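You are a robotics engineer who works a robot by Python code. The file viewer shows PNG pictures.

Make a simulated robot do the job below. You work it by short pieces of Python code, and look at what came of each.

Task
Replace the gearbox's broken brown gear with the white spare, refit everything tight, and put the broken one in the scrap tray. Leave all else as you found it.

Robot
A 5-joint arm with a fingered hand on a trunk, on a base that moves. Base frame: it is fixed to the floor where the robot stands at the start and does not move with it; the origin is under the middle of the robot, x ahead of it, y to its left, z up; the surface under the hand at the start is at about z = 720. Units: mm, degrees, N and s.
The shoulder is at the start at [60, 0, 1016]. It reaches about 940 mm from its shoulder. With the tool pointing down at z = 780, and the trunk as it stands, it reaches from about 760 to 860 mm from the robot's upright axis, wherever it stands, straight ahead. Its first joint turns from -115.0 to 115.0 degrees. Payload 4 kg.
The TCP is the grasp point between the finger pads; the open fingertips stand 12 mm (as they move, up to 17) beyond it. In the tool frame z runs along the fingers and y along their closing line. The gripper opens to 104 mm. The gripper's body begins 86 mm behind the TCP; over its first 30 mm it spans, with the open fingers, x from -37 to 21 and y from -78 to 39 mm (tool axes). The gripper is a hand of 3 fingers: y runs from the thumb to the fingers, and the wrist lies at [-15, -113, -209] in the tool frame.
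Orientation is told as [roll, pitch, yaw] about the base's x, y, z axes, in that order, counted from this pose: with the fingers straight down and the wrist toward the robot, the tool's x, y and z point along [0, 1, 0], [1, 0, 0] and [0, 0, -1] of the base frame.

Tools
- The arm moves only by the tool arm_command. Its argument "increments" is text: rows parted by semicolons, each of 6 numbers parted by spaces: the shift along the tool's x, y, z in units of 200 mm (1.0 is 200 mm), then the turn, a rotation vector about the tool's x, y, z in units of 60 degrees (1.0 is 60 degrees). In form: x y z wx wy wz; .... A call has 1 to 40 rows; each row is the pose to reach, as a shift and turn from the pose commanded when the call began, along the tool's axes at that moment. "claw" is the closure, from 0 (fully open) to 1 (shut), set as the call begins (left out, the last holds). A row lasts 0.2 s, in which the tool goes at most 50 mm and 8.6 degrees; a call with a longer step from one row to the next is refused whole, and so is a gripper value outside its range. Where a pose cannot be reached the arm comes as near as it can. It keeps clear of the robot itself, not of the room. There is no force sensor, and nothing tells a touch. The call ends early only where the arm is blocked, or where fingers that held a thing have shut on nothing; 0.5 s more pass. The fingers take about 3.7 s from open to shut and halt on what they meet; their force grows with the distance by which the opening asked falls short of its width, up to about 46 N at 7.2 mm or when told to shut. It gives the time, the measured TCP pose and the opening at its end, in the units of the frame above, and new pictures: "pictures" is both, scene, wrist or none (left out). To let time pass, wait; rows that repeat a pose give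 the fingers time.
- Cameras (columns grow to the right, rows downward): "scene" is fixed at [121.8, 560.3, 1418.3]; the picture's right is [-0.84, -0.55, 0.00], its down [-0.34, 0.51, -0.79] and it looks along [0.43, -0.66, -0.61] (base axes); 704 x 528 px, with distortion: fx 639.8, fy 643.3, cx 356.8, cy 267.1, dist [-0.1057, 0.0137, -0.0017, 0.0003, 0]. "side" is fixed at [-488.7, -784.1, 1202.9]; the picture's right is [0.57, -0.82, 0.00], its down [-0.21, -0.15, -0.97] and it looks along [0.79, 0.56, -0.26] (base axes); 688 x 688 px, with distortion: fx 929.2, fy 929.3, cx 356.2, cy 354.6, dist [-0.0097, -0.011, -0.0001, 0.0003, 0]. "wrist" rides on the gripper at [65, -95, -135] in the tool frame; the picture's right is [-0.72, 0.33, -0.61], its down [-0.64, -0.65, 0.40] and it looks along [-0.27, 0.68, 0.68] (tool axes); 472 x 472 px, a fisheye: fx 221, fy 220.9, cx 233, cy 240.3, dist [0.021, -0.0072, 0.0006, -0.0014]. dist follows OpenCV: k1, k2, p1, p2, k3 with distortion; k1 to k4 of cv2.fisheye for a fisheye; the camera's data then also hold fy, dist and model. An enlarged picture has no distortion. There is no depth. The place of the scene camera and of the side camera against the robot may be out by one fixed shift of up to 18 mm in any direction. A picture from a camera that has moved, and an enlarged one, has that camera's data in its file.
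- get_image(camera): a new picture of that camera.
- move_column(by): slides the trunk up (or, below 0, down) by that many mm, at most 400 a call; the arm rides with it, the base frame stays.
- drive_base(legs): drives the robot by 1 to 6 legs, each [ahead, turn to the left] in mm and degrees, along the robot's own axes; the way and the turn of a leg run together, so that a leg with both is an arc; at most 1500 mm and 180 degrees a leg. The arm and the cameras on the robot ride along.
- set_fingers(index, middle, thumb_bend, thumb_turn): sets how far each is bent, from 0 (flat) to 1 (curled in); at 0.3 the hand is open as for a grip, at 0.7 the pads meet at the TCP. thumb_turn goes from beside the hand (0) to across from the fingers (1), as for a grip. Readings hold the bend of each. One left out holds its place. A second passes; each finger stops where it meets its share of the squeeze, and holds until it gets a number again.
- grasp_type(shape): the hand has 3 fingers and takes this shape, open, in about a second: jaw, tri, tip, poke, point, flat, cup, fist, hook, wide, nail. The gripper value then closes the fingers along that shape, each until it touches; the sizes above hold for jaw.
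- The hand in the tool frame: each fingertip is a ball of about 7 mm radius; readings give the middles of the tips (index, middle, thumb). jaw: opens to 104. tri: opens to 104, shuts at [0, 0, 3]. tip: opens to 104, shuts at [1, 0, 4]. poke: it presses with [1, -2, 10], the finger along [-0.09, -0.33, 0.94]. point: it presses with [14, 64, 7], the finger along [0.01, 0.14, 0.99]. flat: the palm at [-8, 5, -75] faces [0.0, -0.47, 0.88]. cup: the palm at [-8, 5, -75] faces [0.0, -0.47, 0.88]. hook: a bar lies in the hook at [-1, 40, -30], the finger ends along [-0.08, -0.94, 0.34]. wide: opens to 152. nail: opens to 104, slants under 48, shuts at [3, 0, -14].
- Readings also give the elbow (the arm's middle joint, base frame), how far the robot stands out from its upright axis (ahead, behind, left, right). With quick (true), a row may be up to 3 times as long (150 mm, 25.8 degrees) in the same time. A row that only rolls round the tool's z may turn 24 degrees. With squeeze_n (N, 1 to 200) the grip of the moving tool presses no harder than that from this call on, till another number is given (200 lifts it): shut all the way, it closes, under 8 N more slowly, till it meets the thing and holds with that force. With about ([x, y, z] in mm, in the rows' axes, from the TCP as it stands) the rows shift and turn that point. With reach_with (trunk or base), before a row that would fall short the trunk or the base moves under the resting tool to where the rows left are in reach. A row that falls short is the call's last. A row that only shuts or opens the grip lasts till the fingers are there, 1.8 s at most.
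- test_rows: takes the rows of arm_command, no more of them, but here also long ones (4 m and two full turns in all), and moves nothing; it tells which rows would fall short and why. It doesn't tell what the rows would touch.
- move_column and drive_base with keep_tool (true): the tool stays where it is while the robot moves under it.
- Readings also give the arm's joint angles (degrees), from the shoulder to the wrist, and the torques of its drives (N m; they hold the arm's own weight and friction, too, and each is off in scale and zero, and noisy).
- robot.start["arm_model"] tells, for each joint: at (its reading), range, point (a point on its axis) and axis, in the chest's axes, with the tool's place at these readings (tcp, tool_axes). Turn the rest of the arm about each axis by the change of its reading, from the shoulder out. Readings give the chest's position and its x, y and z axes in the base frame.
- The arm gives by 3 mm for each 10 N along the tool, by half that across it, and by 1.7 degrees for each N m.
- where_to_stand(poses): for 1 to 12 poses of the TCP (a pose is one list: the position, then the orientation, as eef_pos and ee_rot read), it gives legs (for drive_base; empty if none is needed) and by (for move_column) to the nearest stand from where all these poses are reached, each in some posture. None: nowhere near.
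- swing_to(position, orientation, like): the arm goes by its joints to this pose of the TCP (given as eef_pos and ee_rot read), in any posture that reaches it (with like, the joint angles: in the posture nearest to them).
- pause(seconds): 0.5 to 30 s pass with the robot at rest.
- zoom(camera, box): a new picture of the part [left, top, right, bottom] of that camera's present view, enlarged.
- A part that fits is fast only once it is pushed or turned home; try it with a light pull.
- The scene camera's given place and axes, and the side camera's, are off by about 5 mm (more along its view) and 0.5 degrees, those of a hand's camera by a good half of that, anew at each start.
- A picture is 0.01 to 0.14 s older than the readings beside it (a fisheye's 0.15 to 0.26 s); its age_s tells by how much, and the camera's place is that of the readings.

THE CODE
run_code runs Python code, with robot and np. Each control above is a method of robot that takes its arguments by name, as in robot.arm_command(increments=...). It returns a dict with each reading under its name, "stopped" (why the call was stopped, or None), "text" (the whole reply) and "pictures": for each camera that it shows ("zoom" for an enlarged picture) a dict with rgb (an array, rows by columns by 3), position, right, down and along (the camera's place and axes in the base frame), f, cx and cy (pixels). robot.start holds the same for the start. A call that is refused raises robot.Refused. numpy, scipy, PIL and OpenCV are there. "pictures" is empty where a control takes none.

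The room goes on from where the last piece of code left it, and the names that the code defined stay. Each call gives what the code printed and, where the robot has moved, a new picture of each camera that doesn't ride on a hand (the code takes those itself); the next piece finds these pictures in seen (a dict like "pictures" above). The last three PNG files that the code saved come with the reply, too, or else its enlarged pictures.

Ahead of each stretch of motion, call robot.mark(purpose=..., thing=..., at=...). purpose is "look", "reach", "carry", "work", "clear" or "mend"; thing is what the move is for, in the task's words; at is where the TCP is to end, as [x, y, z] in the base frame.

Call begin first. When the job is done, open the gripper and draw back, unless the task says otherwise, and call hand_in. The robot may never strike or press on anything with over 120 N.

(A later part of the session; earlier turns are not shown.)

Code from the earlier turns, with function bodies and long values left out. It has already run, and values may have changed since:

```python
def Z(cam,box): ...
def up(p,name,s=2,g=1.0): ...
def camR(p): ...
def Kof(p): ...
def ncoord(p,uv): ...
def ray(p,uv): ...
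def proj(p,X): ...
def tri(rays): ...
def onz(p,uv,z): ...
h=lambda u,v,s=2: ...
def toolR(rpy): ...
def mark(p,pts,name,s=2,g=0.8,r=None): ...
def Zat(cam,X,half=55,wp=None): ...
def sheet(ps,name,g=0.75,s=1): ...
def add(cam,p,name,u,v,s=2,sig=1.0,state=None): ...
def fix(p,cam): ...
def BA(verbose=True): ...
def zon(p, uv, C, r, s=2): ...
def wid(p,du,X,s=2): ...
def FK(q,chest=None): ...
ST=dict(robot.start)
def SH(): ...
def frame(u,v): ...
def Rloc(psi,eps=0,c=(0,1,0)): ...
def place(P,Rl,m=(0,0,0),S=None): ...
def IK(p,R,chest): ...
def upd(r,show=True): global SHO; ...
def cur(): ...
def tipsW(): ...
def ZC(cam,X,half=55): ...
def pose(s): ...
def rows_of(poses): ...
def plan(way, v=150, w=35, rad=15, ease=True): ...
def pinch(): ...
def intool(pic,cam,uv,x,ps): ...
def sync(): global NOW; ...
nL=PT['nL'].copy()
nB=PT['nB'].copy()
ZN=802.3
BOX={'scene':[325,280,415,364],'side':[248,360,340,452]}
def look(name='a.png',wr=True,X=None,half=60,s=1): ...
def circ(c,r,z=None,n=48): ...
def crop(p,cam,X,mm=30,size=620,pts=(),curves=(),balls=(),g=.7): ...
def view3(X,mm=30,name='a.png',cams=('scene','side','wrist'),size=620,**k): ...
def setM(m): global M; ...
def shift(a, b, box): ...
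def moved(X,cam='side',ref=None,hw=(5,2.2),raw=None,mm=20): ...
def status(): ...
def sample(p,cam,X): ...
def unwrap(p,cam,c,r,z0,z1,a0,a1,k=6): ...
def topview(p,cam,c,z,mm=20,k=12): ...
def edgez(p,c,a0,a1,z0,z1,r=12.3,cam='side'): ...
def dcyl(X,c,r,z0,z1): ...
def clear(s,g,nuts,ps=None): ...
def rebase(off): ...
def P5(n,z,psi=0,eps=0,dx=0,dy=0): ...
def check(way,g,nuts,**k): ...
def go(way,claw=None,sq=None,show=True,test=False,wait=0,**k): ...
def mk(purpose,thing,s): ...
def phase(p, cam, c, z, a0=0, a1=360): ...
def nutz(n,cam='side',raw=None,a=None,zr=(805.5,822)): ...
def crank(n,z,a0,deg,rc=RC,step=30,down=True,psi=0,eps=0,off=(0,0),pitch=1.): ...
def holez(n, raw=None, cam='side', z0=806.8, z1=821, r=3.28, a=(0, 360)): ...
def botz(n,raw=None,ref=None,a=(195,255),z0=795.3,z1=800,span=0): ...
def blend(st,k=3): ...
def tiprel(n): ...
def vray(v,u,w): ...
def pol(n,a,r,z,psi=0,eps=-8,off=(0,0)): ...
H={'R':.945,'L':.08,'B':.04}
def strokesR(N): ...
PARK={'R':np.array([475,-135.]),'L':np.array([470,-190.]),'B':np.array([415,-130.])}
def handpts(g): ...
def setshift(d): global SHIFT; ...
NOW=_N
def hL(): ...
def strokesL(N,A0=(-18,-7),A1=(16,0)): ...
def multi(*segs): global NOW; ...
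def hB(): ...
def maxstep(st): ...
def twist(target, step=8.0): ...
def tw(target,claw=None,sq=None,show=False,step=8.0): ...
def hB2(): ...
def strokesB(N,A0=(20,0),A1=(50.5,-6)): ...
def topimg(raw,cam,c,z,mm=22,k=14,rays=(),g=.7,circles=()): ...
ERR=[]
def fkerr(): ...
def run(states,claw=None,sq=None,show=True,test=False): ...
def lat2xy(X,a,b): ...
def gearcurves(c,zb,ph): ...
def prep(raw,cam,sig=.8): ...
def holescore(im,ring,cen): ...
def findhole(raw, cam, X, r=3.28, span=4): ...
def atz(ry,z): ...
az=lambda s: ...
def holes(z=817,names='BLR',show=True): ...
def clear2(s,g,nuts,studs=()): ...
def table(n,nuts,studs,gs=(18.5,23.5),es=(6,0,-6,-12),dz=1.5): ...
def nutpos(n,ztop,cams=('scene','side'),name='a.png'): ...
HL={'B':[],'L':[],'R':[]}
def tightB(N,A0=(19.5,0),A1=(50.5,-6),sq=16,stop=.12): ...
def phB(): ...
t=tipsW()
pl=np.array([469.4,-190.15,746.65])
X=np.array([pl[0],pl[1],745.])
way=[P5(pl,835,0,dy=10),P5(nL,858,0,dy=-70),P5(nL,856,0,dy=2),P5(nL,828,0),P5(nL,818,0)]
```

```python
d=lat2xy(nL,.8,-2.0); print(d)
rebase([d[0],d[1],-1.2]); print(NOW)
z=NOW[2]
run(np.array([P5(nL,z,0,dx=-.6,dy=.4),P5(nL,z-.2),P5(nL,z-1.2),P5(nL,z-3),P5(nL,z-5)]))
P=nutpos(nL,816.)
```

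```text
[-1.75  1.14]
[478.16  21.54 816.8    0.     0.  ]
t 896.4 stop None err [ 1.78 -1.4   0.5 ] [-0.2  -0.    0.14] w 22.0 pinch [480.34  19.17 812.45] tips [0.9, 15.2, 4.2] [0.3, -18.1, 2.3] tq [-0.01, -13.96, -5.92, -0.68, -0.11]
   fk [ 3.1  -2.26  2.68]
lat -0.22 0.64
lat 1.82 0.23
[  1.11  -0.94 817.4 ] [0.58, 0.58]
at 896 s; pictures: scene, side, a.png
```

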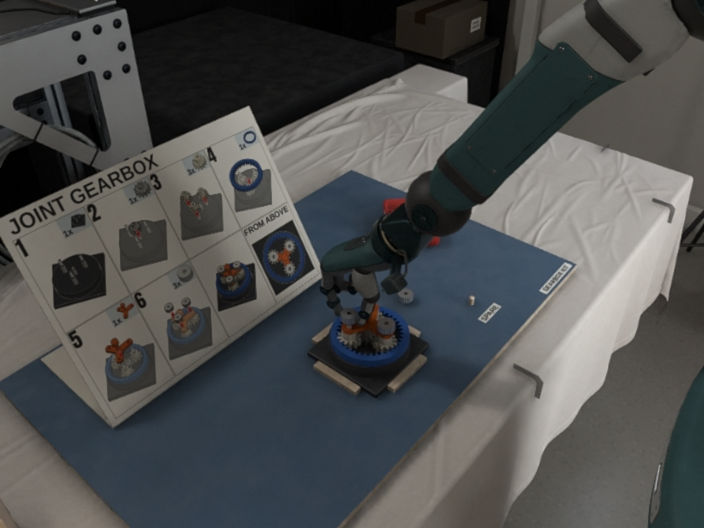

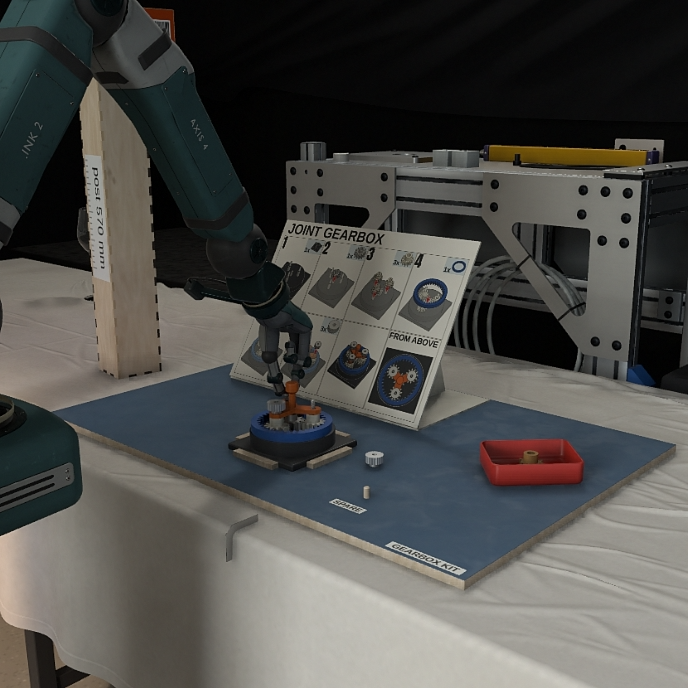

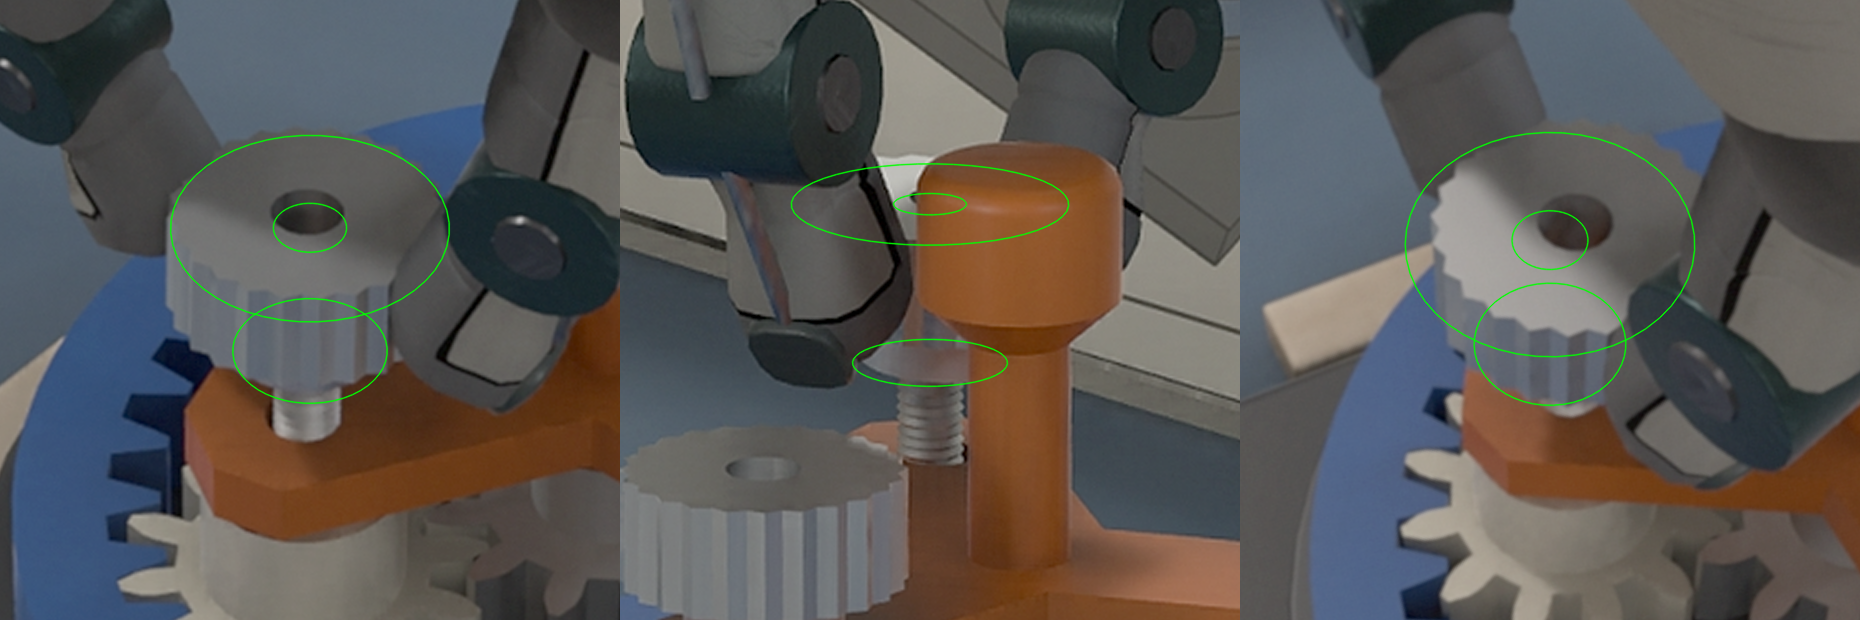

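```python
rebase([.6,-1.0,.7]); print(NOW)
mk('work','thumb nut',P5(nL,805.4,-18,-5))
run(np.array([P5(nL,811.5),P5(nL,809),P5(nL,807),P5(nL,805.7),P5(nL,805.5,-3,-.5),P5(nL,805.4,-8,-2),P5(nL,805.4,-13,-4),P5(nL,805.4,-17,-5.5),P5(nL,805.4,-19,-6)]))
P=nutpos(nL,810.3); H['L']=2.9; print(hL(),ST['joint angles'])
```

```text
[480.51  19.39 812.5    0.     0.  ]
t 898.7 stop None err [ 0.57 -0.67  0.3 ] [-0.15 -0.16  0.18] w 21.6 pinch [479.04  20.45 805.7 ] tips [0.9, 15.2, 4.2] [0.2, -18.6, 3.0] tq [-0.24, -12.57, -5.28, -0.04, -0.14]
   fk [ 1.77 -0.21  1.92]
lat -0.25 0.77
lat -0.09 0.35
[  0.15   0.18 810.33] [0.08, 0.08]
(3.020999999999958, 0.73) [1.0, 27.7, 0.0, 119.8, 0.0, -0.8, 23.9]
at 899 s; pictures: scene, side, a.png
```

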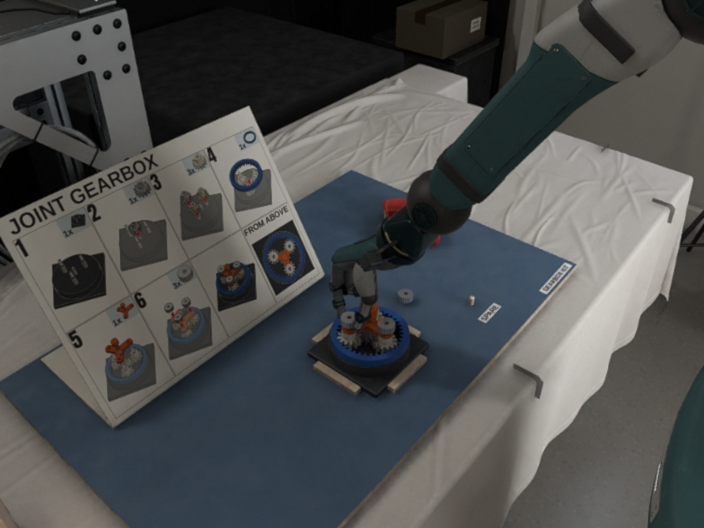

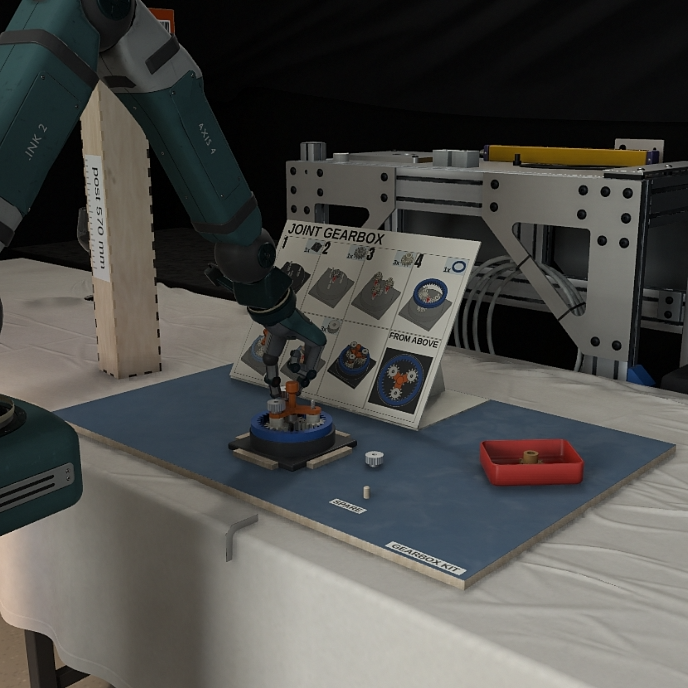

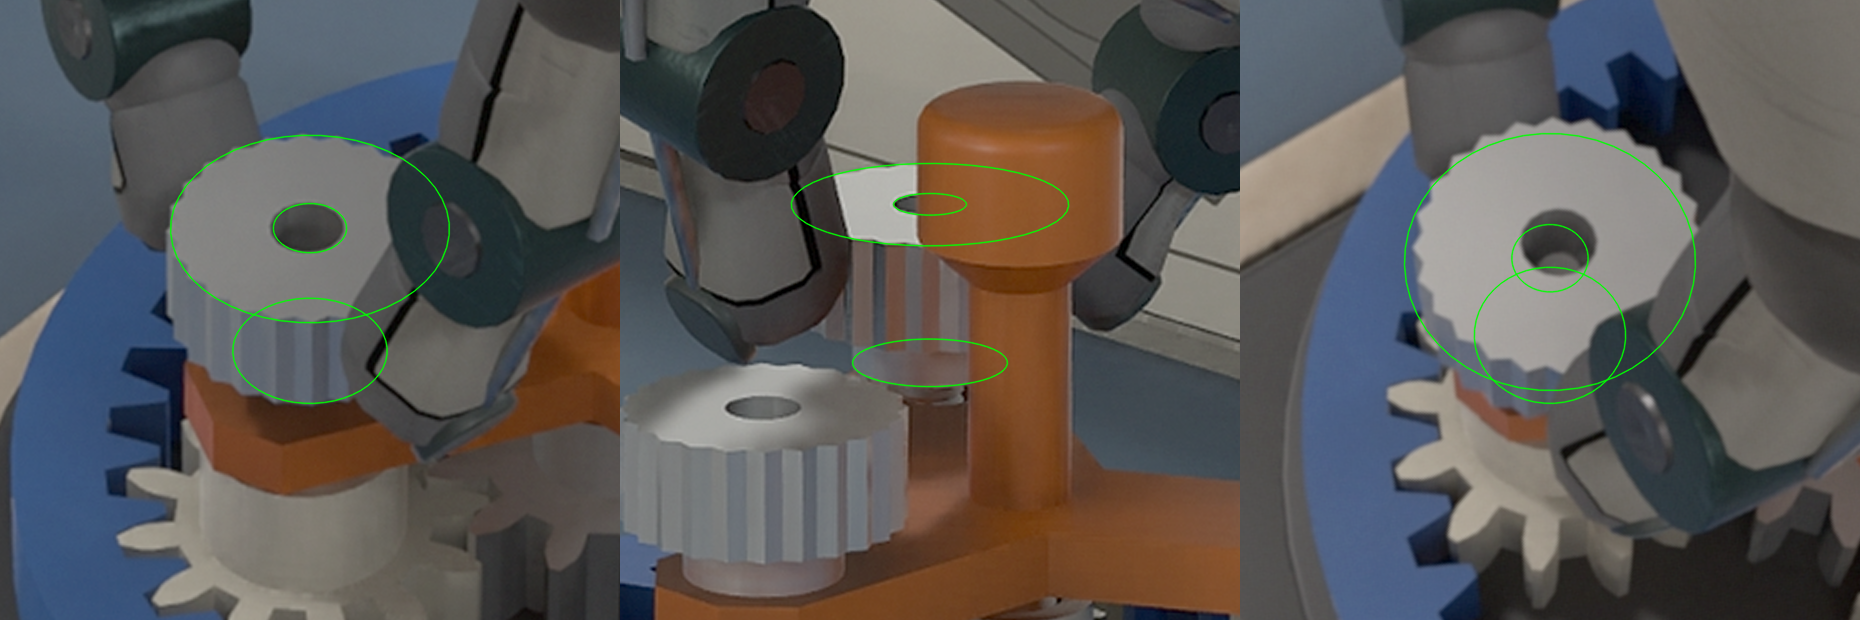

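```python
nLm=nL+[.2,.13,0]
def phL():
    raw=Z('scene',BOX['scene']); z,q=holez(nLm,raw,'scene',z0=806+H['L'],z1=811+H['L']); return round(z-807.399,2),q,phase(raw,'scene',nLm,z,50,125)
def tightL(N,A1=(16,0),sq=16,stop=.2):
    for i in range(N):
        A0=(-18-1.3*max(H['L'],0),-7)
        tw(P5(nL,ZN+.2+H['L'],*A1),claw=.73)
        tq0=ST['joint torques']
        tw(P5(nL,ZN+.1+H['L'],*A0),claw=1,sq=sq)
        tq=ST['joint torques']; e,q,ph=phL()
        HL['L'].append((e,ph[0]))
        print('h %.2f q%.2f ph %.1f q1 %.1f tq %.1f %.1f / %.1f %.1f q7 %.2f tips %.1f %.1f'%(e,q,ph[0],ST['joint angles'][0],tq0[0],tq0[1],tq[0],tq[1],tq[6],ST['fingertips'][0][1],ST['fingertips'][2][1]),'err',ERR[-1][0])
        if abs(tq[0])>4 or abs(tq[1]+13.5)>5: print('FORCE'); break
        d=e-H['L']
        if abs(d)>.4: print('odd'); break
        H['L']=e
        if e<stop: print('near end'); break
H['L']=3.0; print(phL()); H['L']=phL()[0]
tightL(4)
P=nutpos(nL,807.3+H['L'])
```

```text
(3.02, 0.78, (np.float64(5.9), np.float64(2.09)))
h 2.91 q0.78 ph 11.6 q1 1.3 tq -0.1 -13.7 / 0.0 -13.0 q7 -0.19 tips 16.2 -18.3 err [1.53 0.25 0.63]
h 2.82 q0.77 ph 8.6 q1 1.2 tq 0.0 -13.1 / -0.1 -13.3 q7 -0.22 tips 16.1 -18.7 err [ 0.62 -1.66  0.04]
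h 2.72 q0.76 ph 7.7 q1 1.2 tq -0.1 -13.5 / -0.5 -13.0 q7 -0.20 tips 15.5 -16.6 err [1.62 0.34 0.72]
h 2.64 q0.76 ph 7.5 q1 1.2 tq 0.0 -13.2 / 0.6 -13.7 q7 -0.18 tips 14.6 -18.1 err [ 0.61 -0.57  0.22]
lat -0.22 0.77
lat -0.09 0.36
[  0.13   0.13 809.94] [0.12, 0.12]
at 921 s; pictures: scene, side, a.png
```

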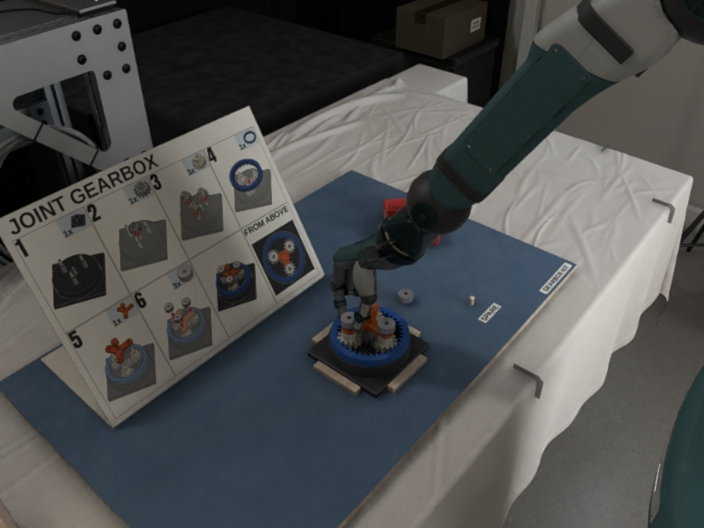

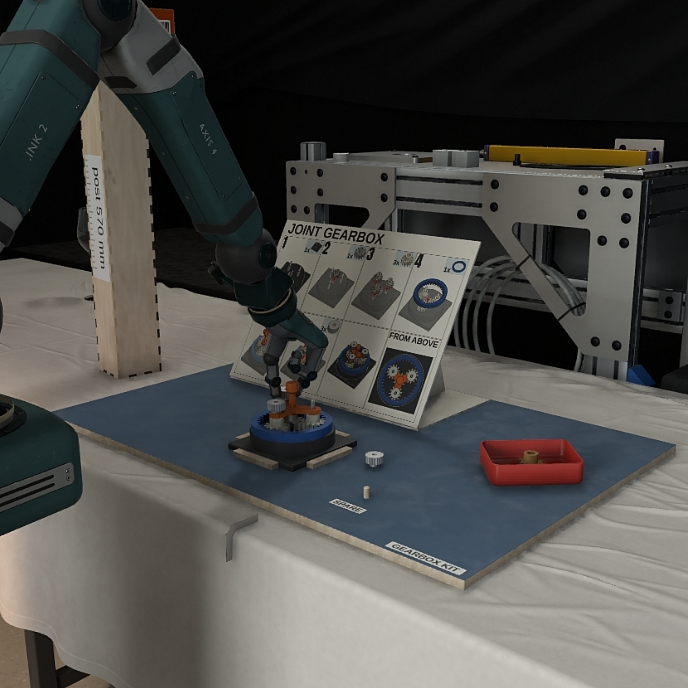

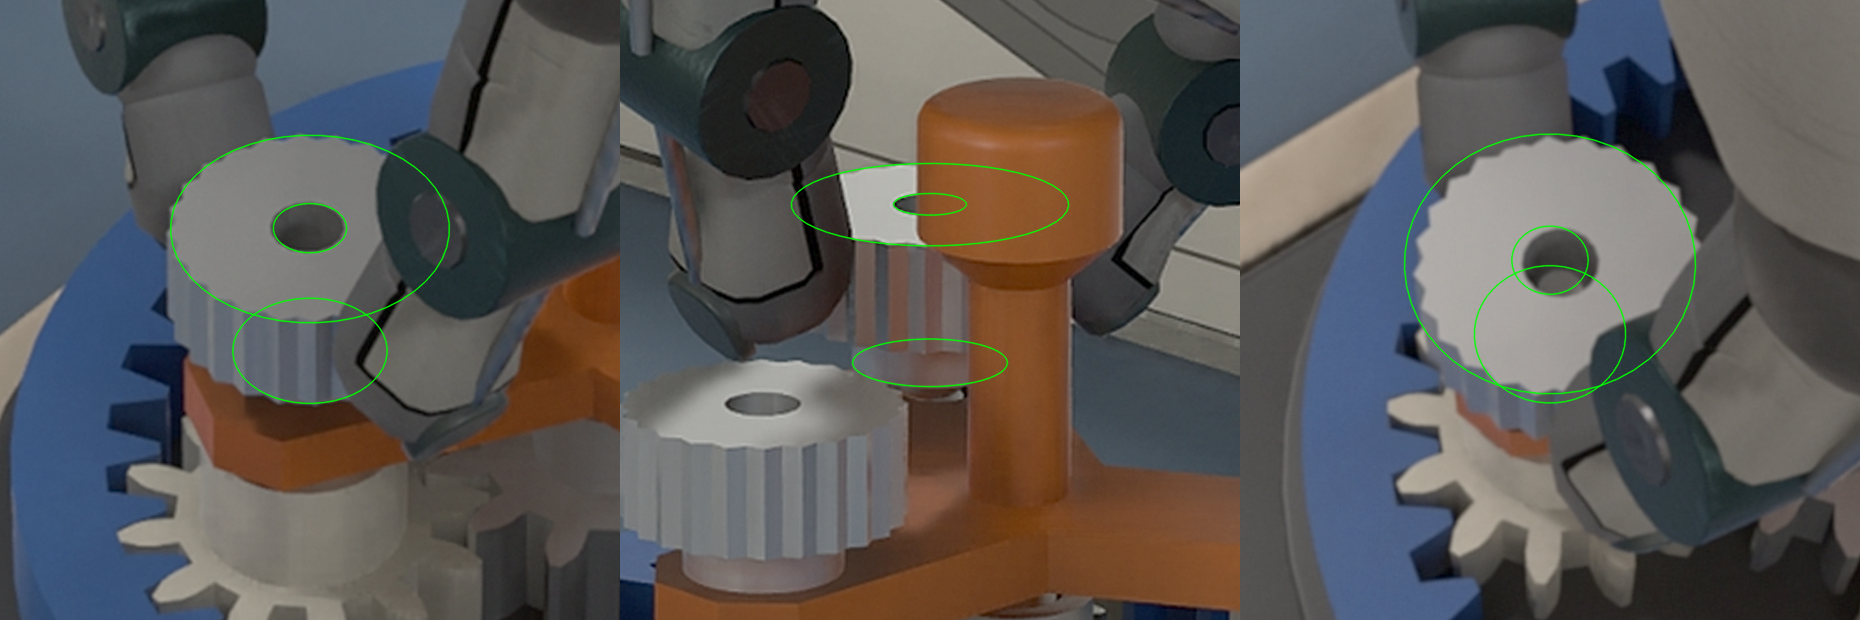

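```python
rebase([.6,0,.3])
def trim(ref=(.4,-.3,.2)):
    e=np.mean([x[0] for x in ERR[-8:]],axis=0)-ref; c=np.where(np.abs(e)>.45,np.clip(e*.6,-.5,.5),0)
    if np.any(c): rebase(c); print('trim',c)
for k in range(3):
    n0=len(HL['L']); tightL(4)
    if len(HL['L'])<n0+4: break
    trim()
P=nutpos(nL,807.3+H['L'])
```

```text
h 2.54 q0.75 ph 6.0 q1 1.2 tq 0.5 -12.8 / 0.3 -13.0 q7 -0.24 tips 18.1 -16.8 err [-0.29  0.33  1.2 ]
h 2.48 q0.77 ph 7.2 q1 1.1 tq -0.1 -13.2 / 0.9 -13.3 q7 -0.13 tips 17.4 -17.0 err [ 0.2  -0.98  0.3 ]
h 2.38 q0.78 ph 9.3 q1 1.2 tq 0.3 -13.6 / 0.5 -13.6 q7 -0.17 tips 16.3 -16.6 err [ 1.1  -0.88  1.16]
h 2.28 q0.77 ph 6.8 q1 1.2 tq 0.5 -12.8 / 0.2 -11.9 q7 -0.16 tips 15.9 -16.3 err [ 0.99 -0.69  1.76]
trim [ 0.   -0.29  0.  ]
h 2.20 q0.75 ph 10.0 q1 1.2 tq 0.1 -13.3 / 0.8 -13.2 q7 -0.21 tips 16.3 -17.1 err [0.89 0.01 0.35]
h 2.11 q0.77 ph 9.0 q1 1.1 tq -0.2 -13.6 / 1.1 -13.6 q7 -0.19 tips 16.3 -17.8 err [ 1.28 -0.2   0.83]
h 2.03 q0.76 ph 9.2 q1 1.1 tq -0.0 -13.8 / 1.6 -13.1 q7 -0.23 tips 16.2 -17.6 err [0.88 0.3  0.82]
h 1.96 q0.75 ph 10.3 q1 1.2 tq 0.0 -13.8 / 1.2 -13.2 q7 -0.18 tips 17.0 -17.4 err [0.07 0.3  0.3 ]
h 1.88 q0.74 ph 9.5 q1 1.1 tq 0.0 -12.8 / 0.7 -13.4 q7 -0.23 tips 16.5 -16.7 err [ 1.17 -0.91  0.67]
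h 1.80 q0.75 ph 10.3 q1 1.1 tq -0.2 -13.0 / 0.9 -13.0 q7 -0.19 tips 16.0 -17.4 err [-0.43  0.09  0.14]
h 1.72 q0.73 ph 10.5 q1 1.1 tq -0.1 -13.2 / 1.5 -13.7 q7 -0.24 tips 17.2 -16.8 err [-0.84 -0.32  0.42]
h 1.63 q0.73 ph 10.1 q1 1.1 tq 0.1 -13.1 / 0.1 -12.4 q7 -0.21 tips 15.5 -17.7 err [ 0.76 -1.02  1.4 ]
trim [ 0.   -0.28  0.  ]
lat -0.17 0.73
lat 0.08 0.33
[  0.18   0.02 808.88] [0.03, 0.03]
at 985 s; pictures: scene, side, a.png
```

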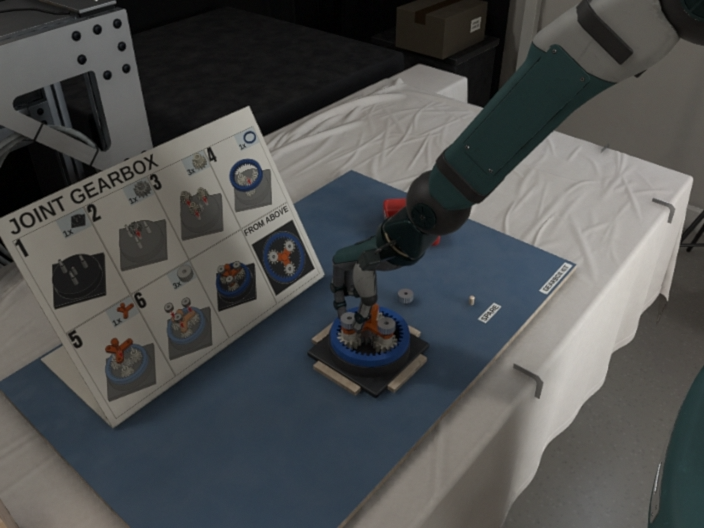

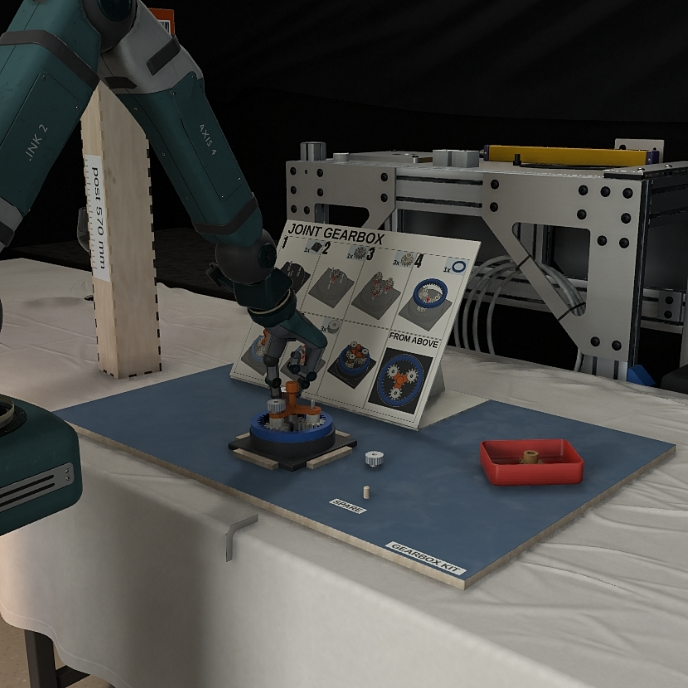

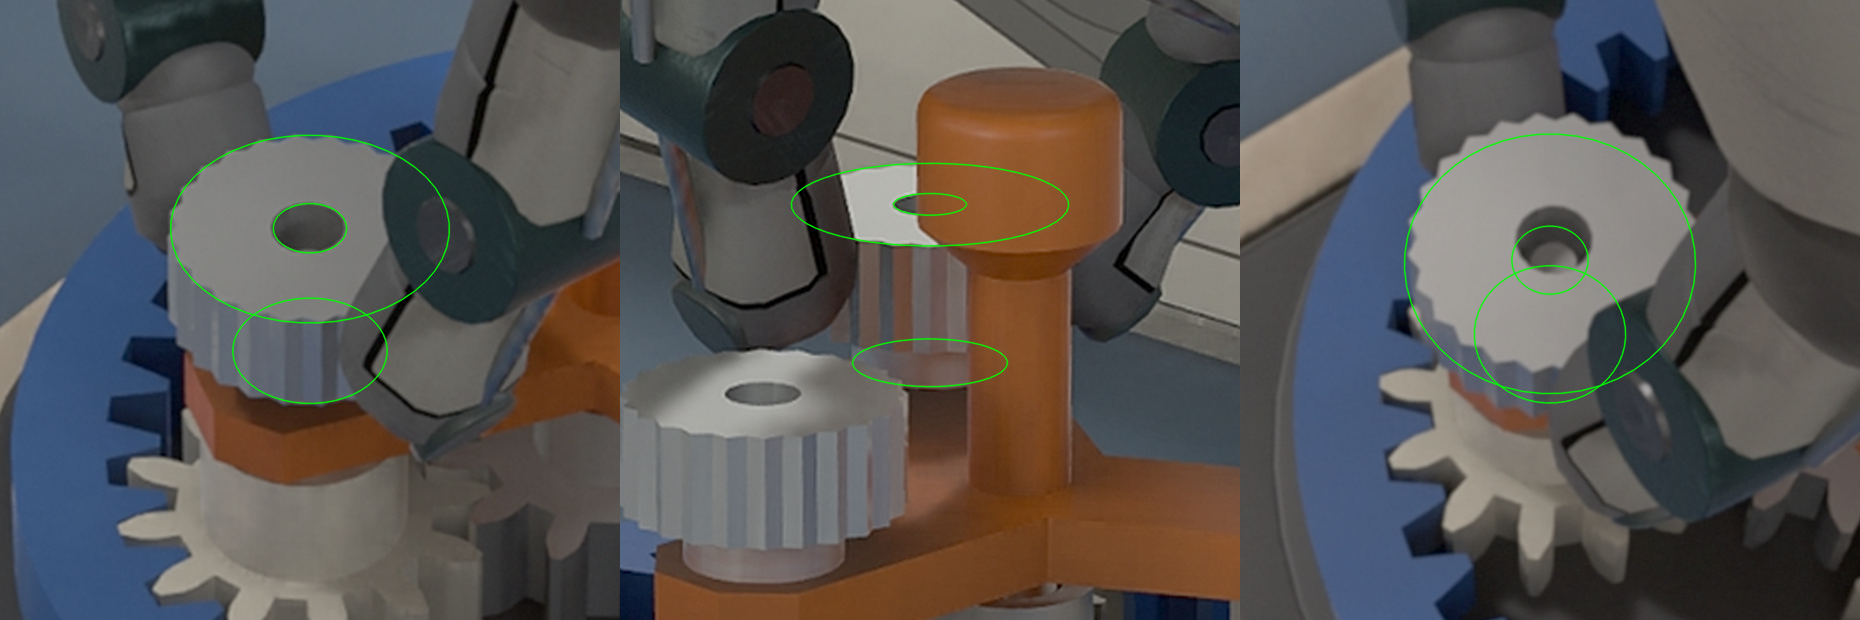

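```python
rebase([0,-.5,0])
for k in range(5):
    n0=len(HL['L']); tightL(4,stop=.15)
    if len(HL['L'])<n0+4 or H['L']<.15: break
    trim((.4,.3,.2))
P=nutpos(nL,807.3+H['L'])
```

```text
h 1.55 q0.72 ph 8.5 q1 1.0 tq 0.5 -13.0 / 0.9 -14.1 q7 -0.17 tips 17.1 -17.0 err [0.35 0.38 1.09]
h 1.47 q0.73 ph 9.2 q1 1.1 tq -0.2 -13.6 / 1.2 -12.7 q7 -0.22 tips 17.4 -16.6 err [-0.35  0.47  0.57]
h 1.38 q0.74 ph 8.3 q1 1.0 tq -0.0 -13.5 / 0.7 -13.7 q7 -0.22 tips 16.9 -17.0 err [ 0.05 -0.53  0.15]
h 1.30 q0.71 ph 10.3 q1 1.0 tq -0.2 -13.7 / 0.9 -13.7 q7 -0.21 tips 17.3 -17.3 err [-0.16 -0.14  0.84]
trim [-0.32  0.    0.  ]
h 1.22 q0.71 ph 11.6 q1 1.0 tq 0.2 -13.9 / 0.6 -13.7 q7 -0.15 tips 17.3 -17.3 err [ 0.54 -0.34  0.71]
h 1.14 q0.70 ph 10.0 q1 1.0 tq -0.1 -13.2 / 1.3 -13.7 q7 -0.23 tips 15.7 -16.7 err [ 0.63  0.66 -1.21]
h 1.06 q0.68 ph 11.5 q1 1.0 tq -0.3 -13.8 / 1.8 -13.8 q7 -0.25 tips 16.8 -17.4 err [ 0.13  0.25 -0.23]
h 0.99 q0.66 ph 13.8 q1 1.0 tq 0.4 -13.9 / 0.6 -13.4 q7 -0.20 tips 17.3 -15.4 err [-0.78  0.35  0.25]
h 0.89 q0.66 ph 13.5 q1 1.0 tq 0.1 -12.9 / 0.0 -12.7 q7 -0.17 tips 15.8 -16.1 err [0.62 0.04 0.72]
h 0.80 q0.69 ph 13.1 q1 0.9 tq 0.1 -13.7 / -0.2 -13.8 q7 -0.15 tips 16.8 -17.1 err [-0.08  1.04  0.92]
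h 0.72 q0.66 ph 11.9 q1 0.9 tq 0.0 -13.6 / 0.6 -13.3 q7 -0.24 tips 15.5 -16.6 err [ 1.21  0.93 -0.7 ]
h 0.61 q0.66 ph 11.2 q1 0.9 tq -0.1 -13.1 / 0.8 -13.0 q7 -0.20 tips 17.2 -16.8 err [ 1.81  1.33 -0.32]
h 0.53 q0.66 ph 14.7 q1 1.0 tq 0.0 -13.1 / -0.6 -13.5 q7 -0.12 tips 15.3 -17.6 err [ 0.8  -0.08 -0.71]
h 0.45 q0.65 ph 11.7 q1 0.9 tq 0.6 -12.9 / 1.2 -13.9 q7 -0.20 tips 16.2 -17.2 err [ 2.2   0.32 -0.63]
h 0.36 q0.64 ph 11.8 q1 0.9 tq -0.3 -13.0 / 1.1 -12.9 q7 -0.19 tips 16.6 -17.2 err [ 0.69  1.72 -0.15]
h 0.28 q0.65 ph 12.2 q1 0.9 tq 0.0 -13.3 / 0.3 -13.2 q7 -0.15 tips 16.2 -17.3 err [-0.01 -0.29 -0.56]
h 0.18 q0.64 ph 11.8 q1 0.9 tq -0.0 -13.9 / 0.5 -12.8 q7 -0.21 tips 16.0 -17.2 err [ 0.68  0.71 -0.29]
h 0.10 q0.64 ph 12.9 q1 0.9 tq -0.1 -13.4 / 1.3 -13.0 q7 -0.23 tips 16.4 -16.9 err [1.38 1.1  0.51]
near end
lat -0.09 0.64
lat -0.04 0.39
[  0.06   0.04 807.4 ] [0.07, 0.07]
at 1077 s; pictures: scene, side, a.png
```

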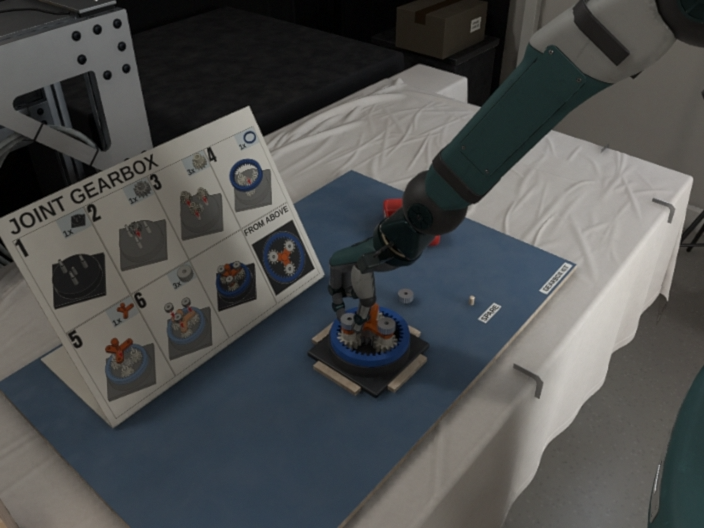

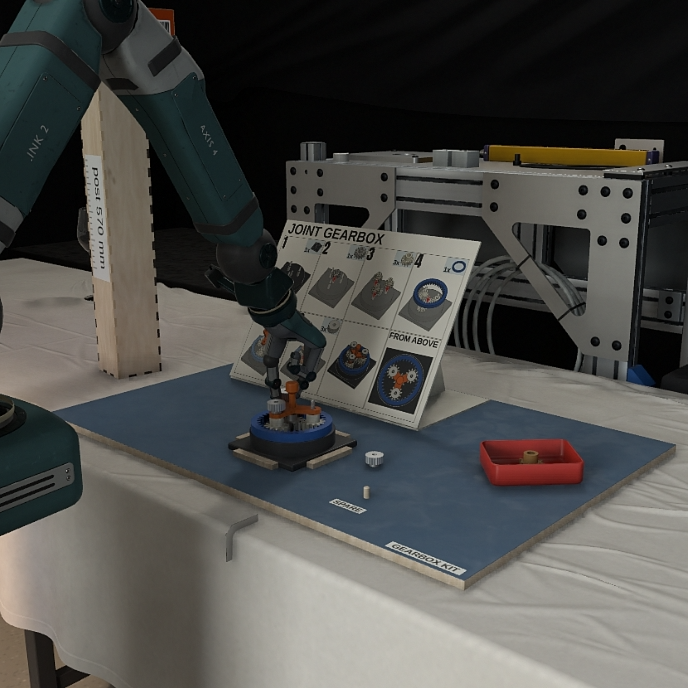

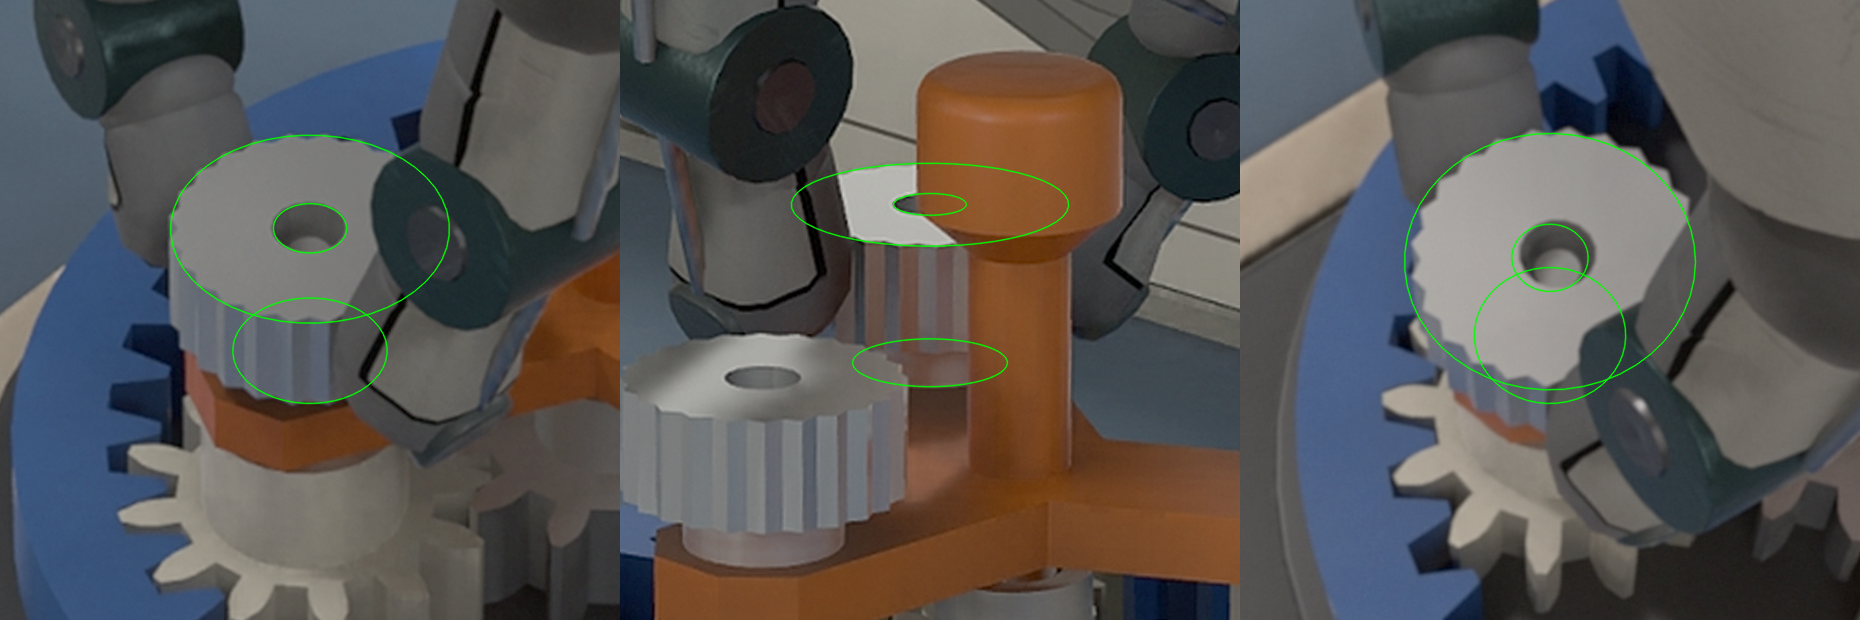

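```python
rebase([.4,.3,-.2])
print(phL())
tightL(1,sq=25,stop=-1)
print(phL())
def firmL(a1=12,a0=-13):
    tw(P5(nL,ZN+.2,a1,-1),claw=.73)
    print('open',phL())
    tw(P5(nL,ZN+.1,a0,-5),claw=1,sq=25,step=5,show=True)
    print('held',phL())
if abs(ST['joint torques'][0])<2.5: firmL()
P=nutpos(nL,807.3)
```

```text
(0.1, 0.64, (np.float64(12.8), np.float64(2.07)))
h 0.02 q0.63 ph 12.7 q1 0.9 tq 0.0 -13.4 / 1.6 -12.6 q7 -0.23 tips 16.3 -17.1 err [ 1.58  0.9  -0.91]
(0.02, 0.63, (np.float64(12.7), np.float64(1.84)))
open (0.03, 0.51, (np.float64(12.5), np.float64(1.99)))
t 1087.8 stop None err [-1.17 -0.01 -0.68] [ 0.   -0.31  0.03] w 19.9 pinch [478.41  20.33 802.59] tips [1.0, 15.4, 2.7] [-0.2, -16.4, 2.4] tq [-0.22, -13.06, -5.72, -0.18, -0.13]
   fk [0.5  0.59 0.89]
held (-0.04, 0.63, (np.float64(5.4), np.float64(1.93)))
lat -0.09 0.63
lat -0.05 0.39
[  0.05   0.05 807.29] [0.06, 0.06]
at 1088 s; pictures: scene, side, a.png
```

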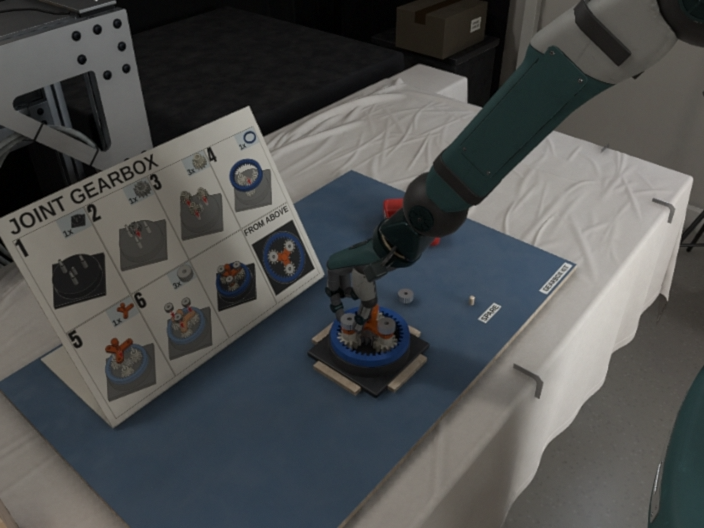

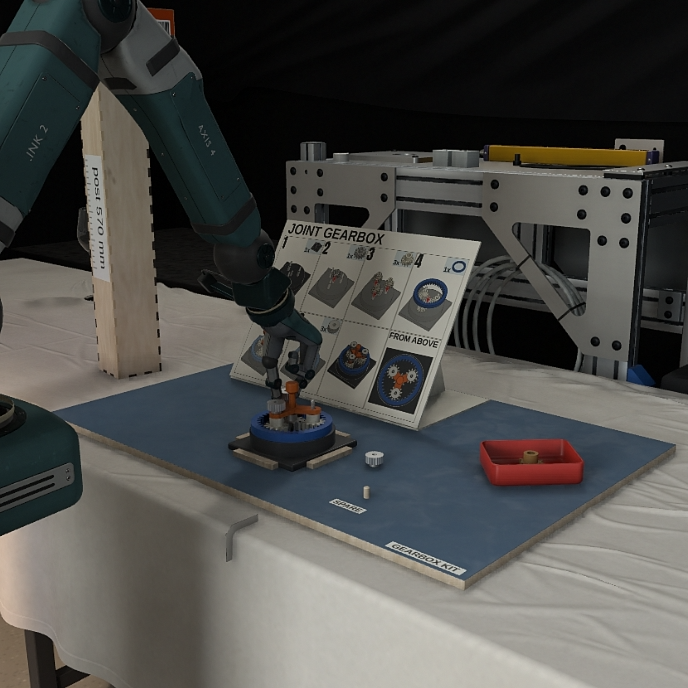

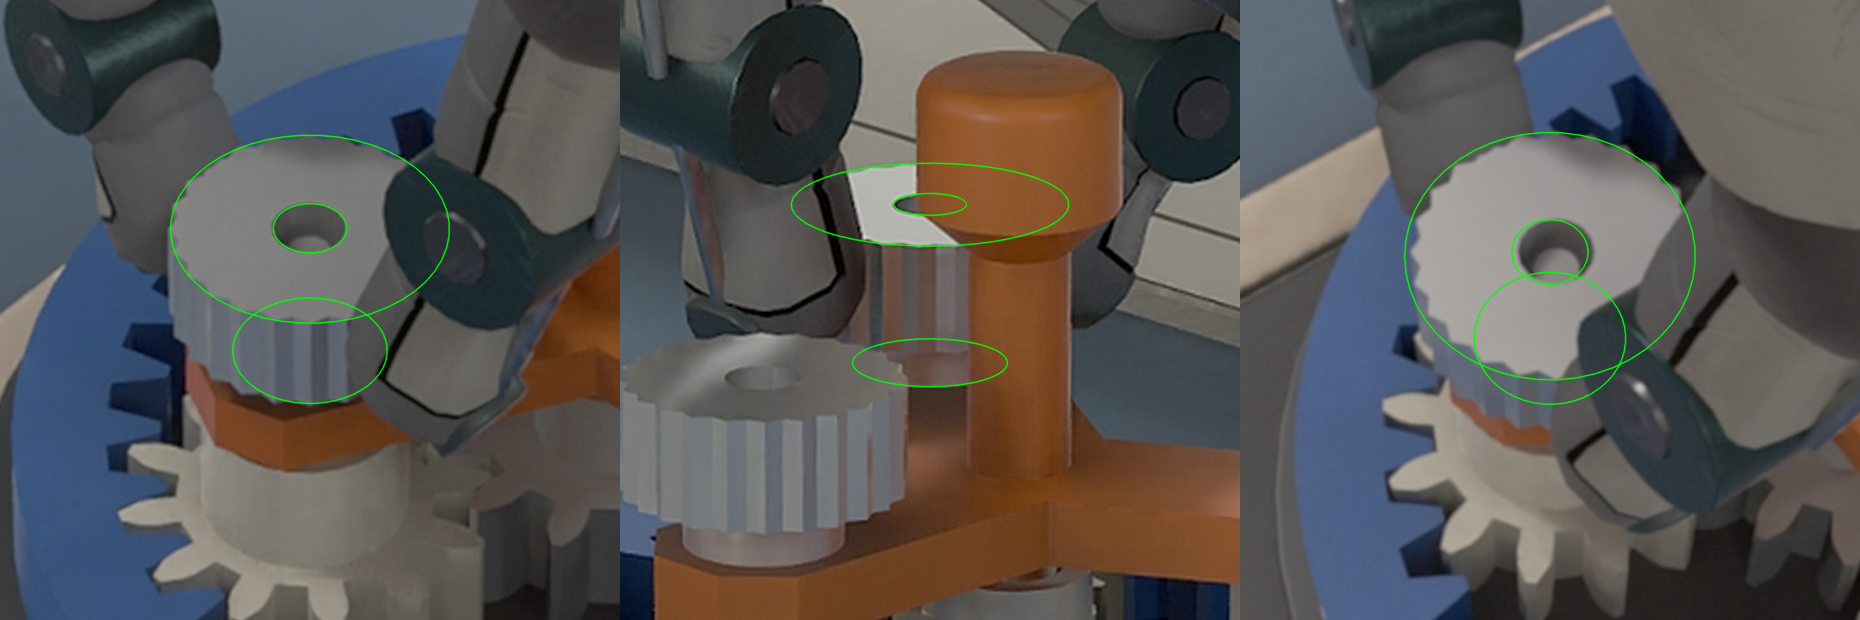

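```python
firmL()
P=nutpos(nL,807.3)
```

```text
open (-0.02, 0.49, (np.float64(5.9), np.float64(2.33)))
t 1092.7 stop None err [ 0.13  3.09 -0.48] [ 0.05 -0.11  0.23] w 20.0 pinch [480.73  24.62 803.2 ] tips [2.4, 16.2, 3.2] [1.3, -15.8, 1.4] tq [3.1, -12.85, -4.73, -0.05, -0.25]
   fk [0.72 2.77 0.45]
held (-0.1, 0.61, (np.float64(5.2), np.float64(1.91)))
lat -0.19 0.61
lat -0.07 0.42
[  0.12   0.11 807.21] [0.1, 0.1]
at 1093 s; pictures: scene, side, a.png
```

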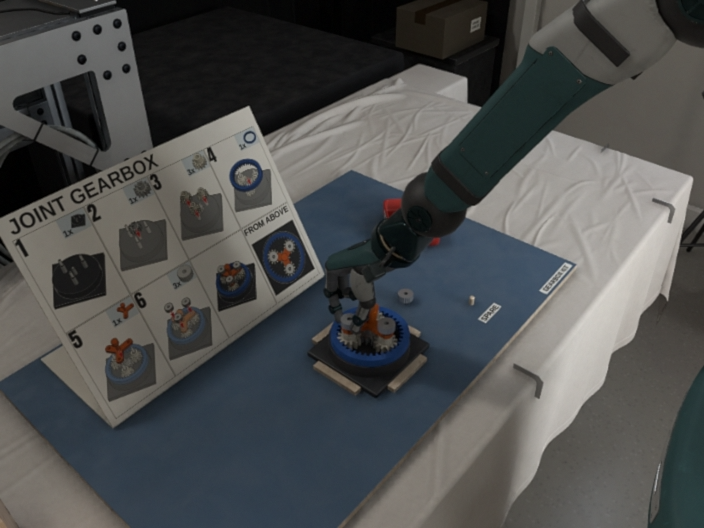

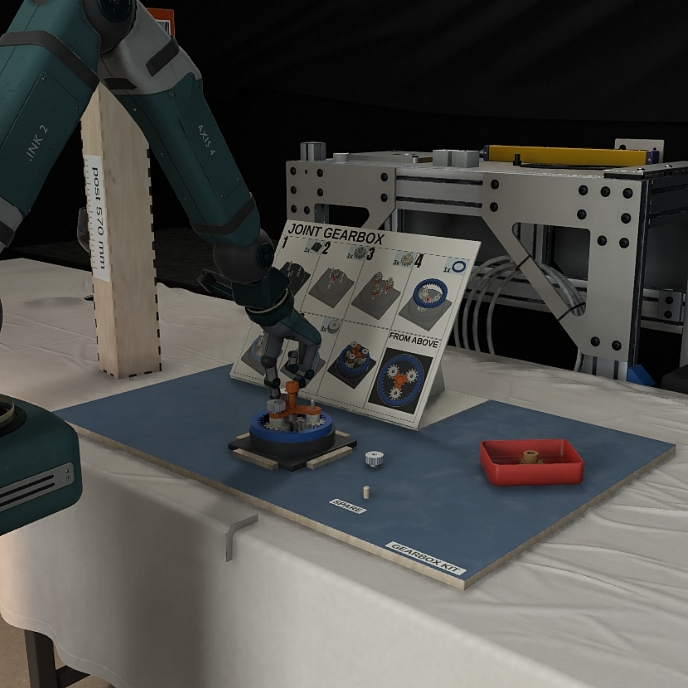

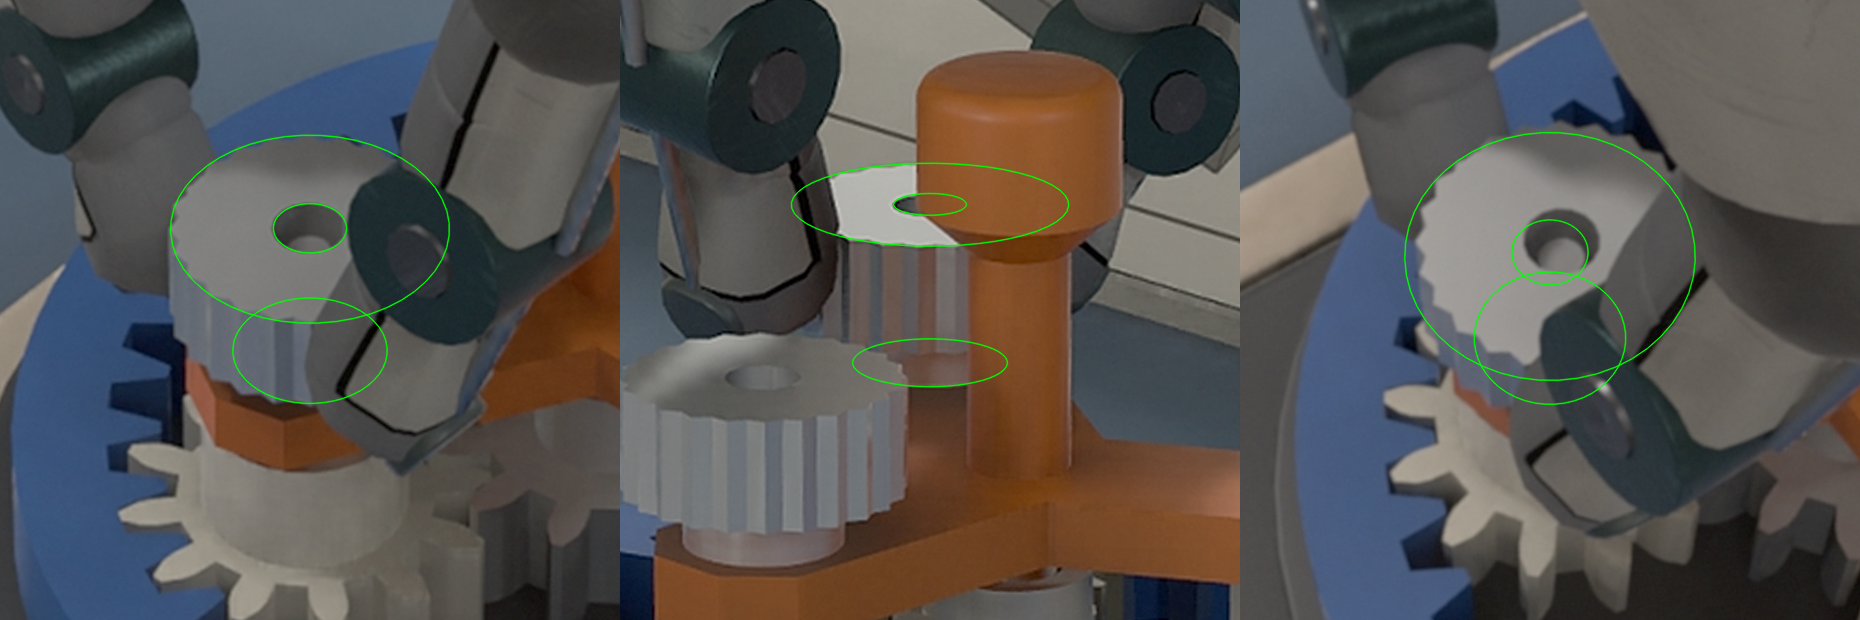

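```python
def phL2():
    raw=Z('scene',BOX['scene']); return [phase(raw,'scene',nLm,807.3,a,b) for a,b in((50,110),(50,125))]
print(phL2())
tw(P5(nL,ZN+.1,-19,-7),step=3,show=True)
print(phL2(),phL())
P=nutpos(nL,807.3)
```

```text
[(np.float64(5.0), np.float64(2.13)), (np.float64(5.1), np.float64(1.99))]
t 1093.8 stop None err [ 0.51  3.03 -0.5 ] [-0.05 -0.41  0.36] w 20.0 pinch [481.27  24.38 803.25] tips [2.4, 16.2, 3.2] [1.3, -15.8, 1.4] tq [3.73, -13.42, -3.75, 0.46, -0.33]
   fk [1.33 2.25 0.83]
[(np.float64(0.9), np.float64(1.77)), (np.float64(1.4), np.float64(1.82))] (-0.08, 0.49, (np.float64(1.3), np.float64(1.79)))
lat -0.06 0.49
lat -0.10 0.4
[  0.01   0.05 807.23] [0.1, 0.1]
at 1094 s; pictures: scene, side, a.png
```

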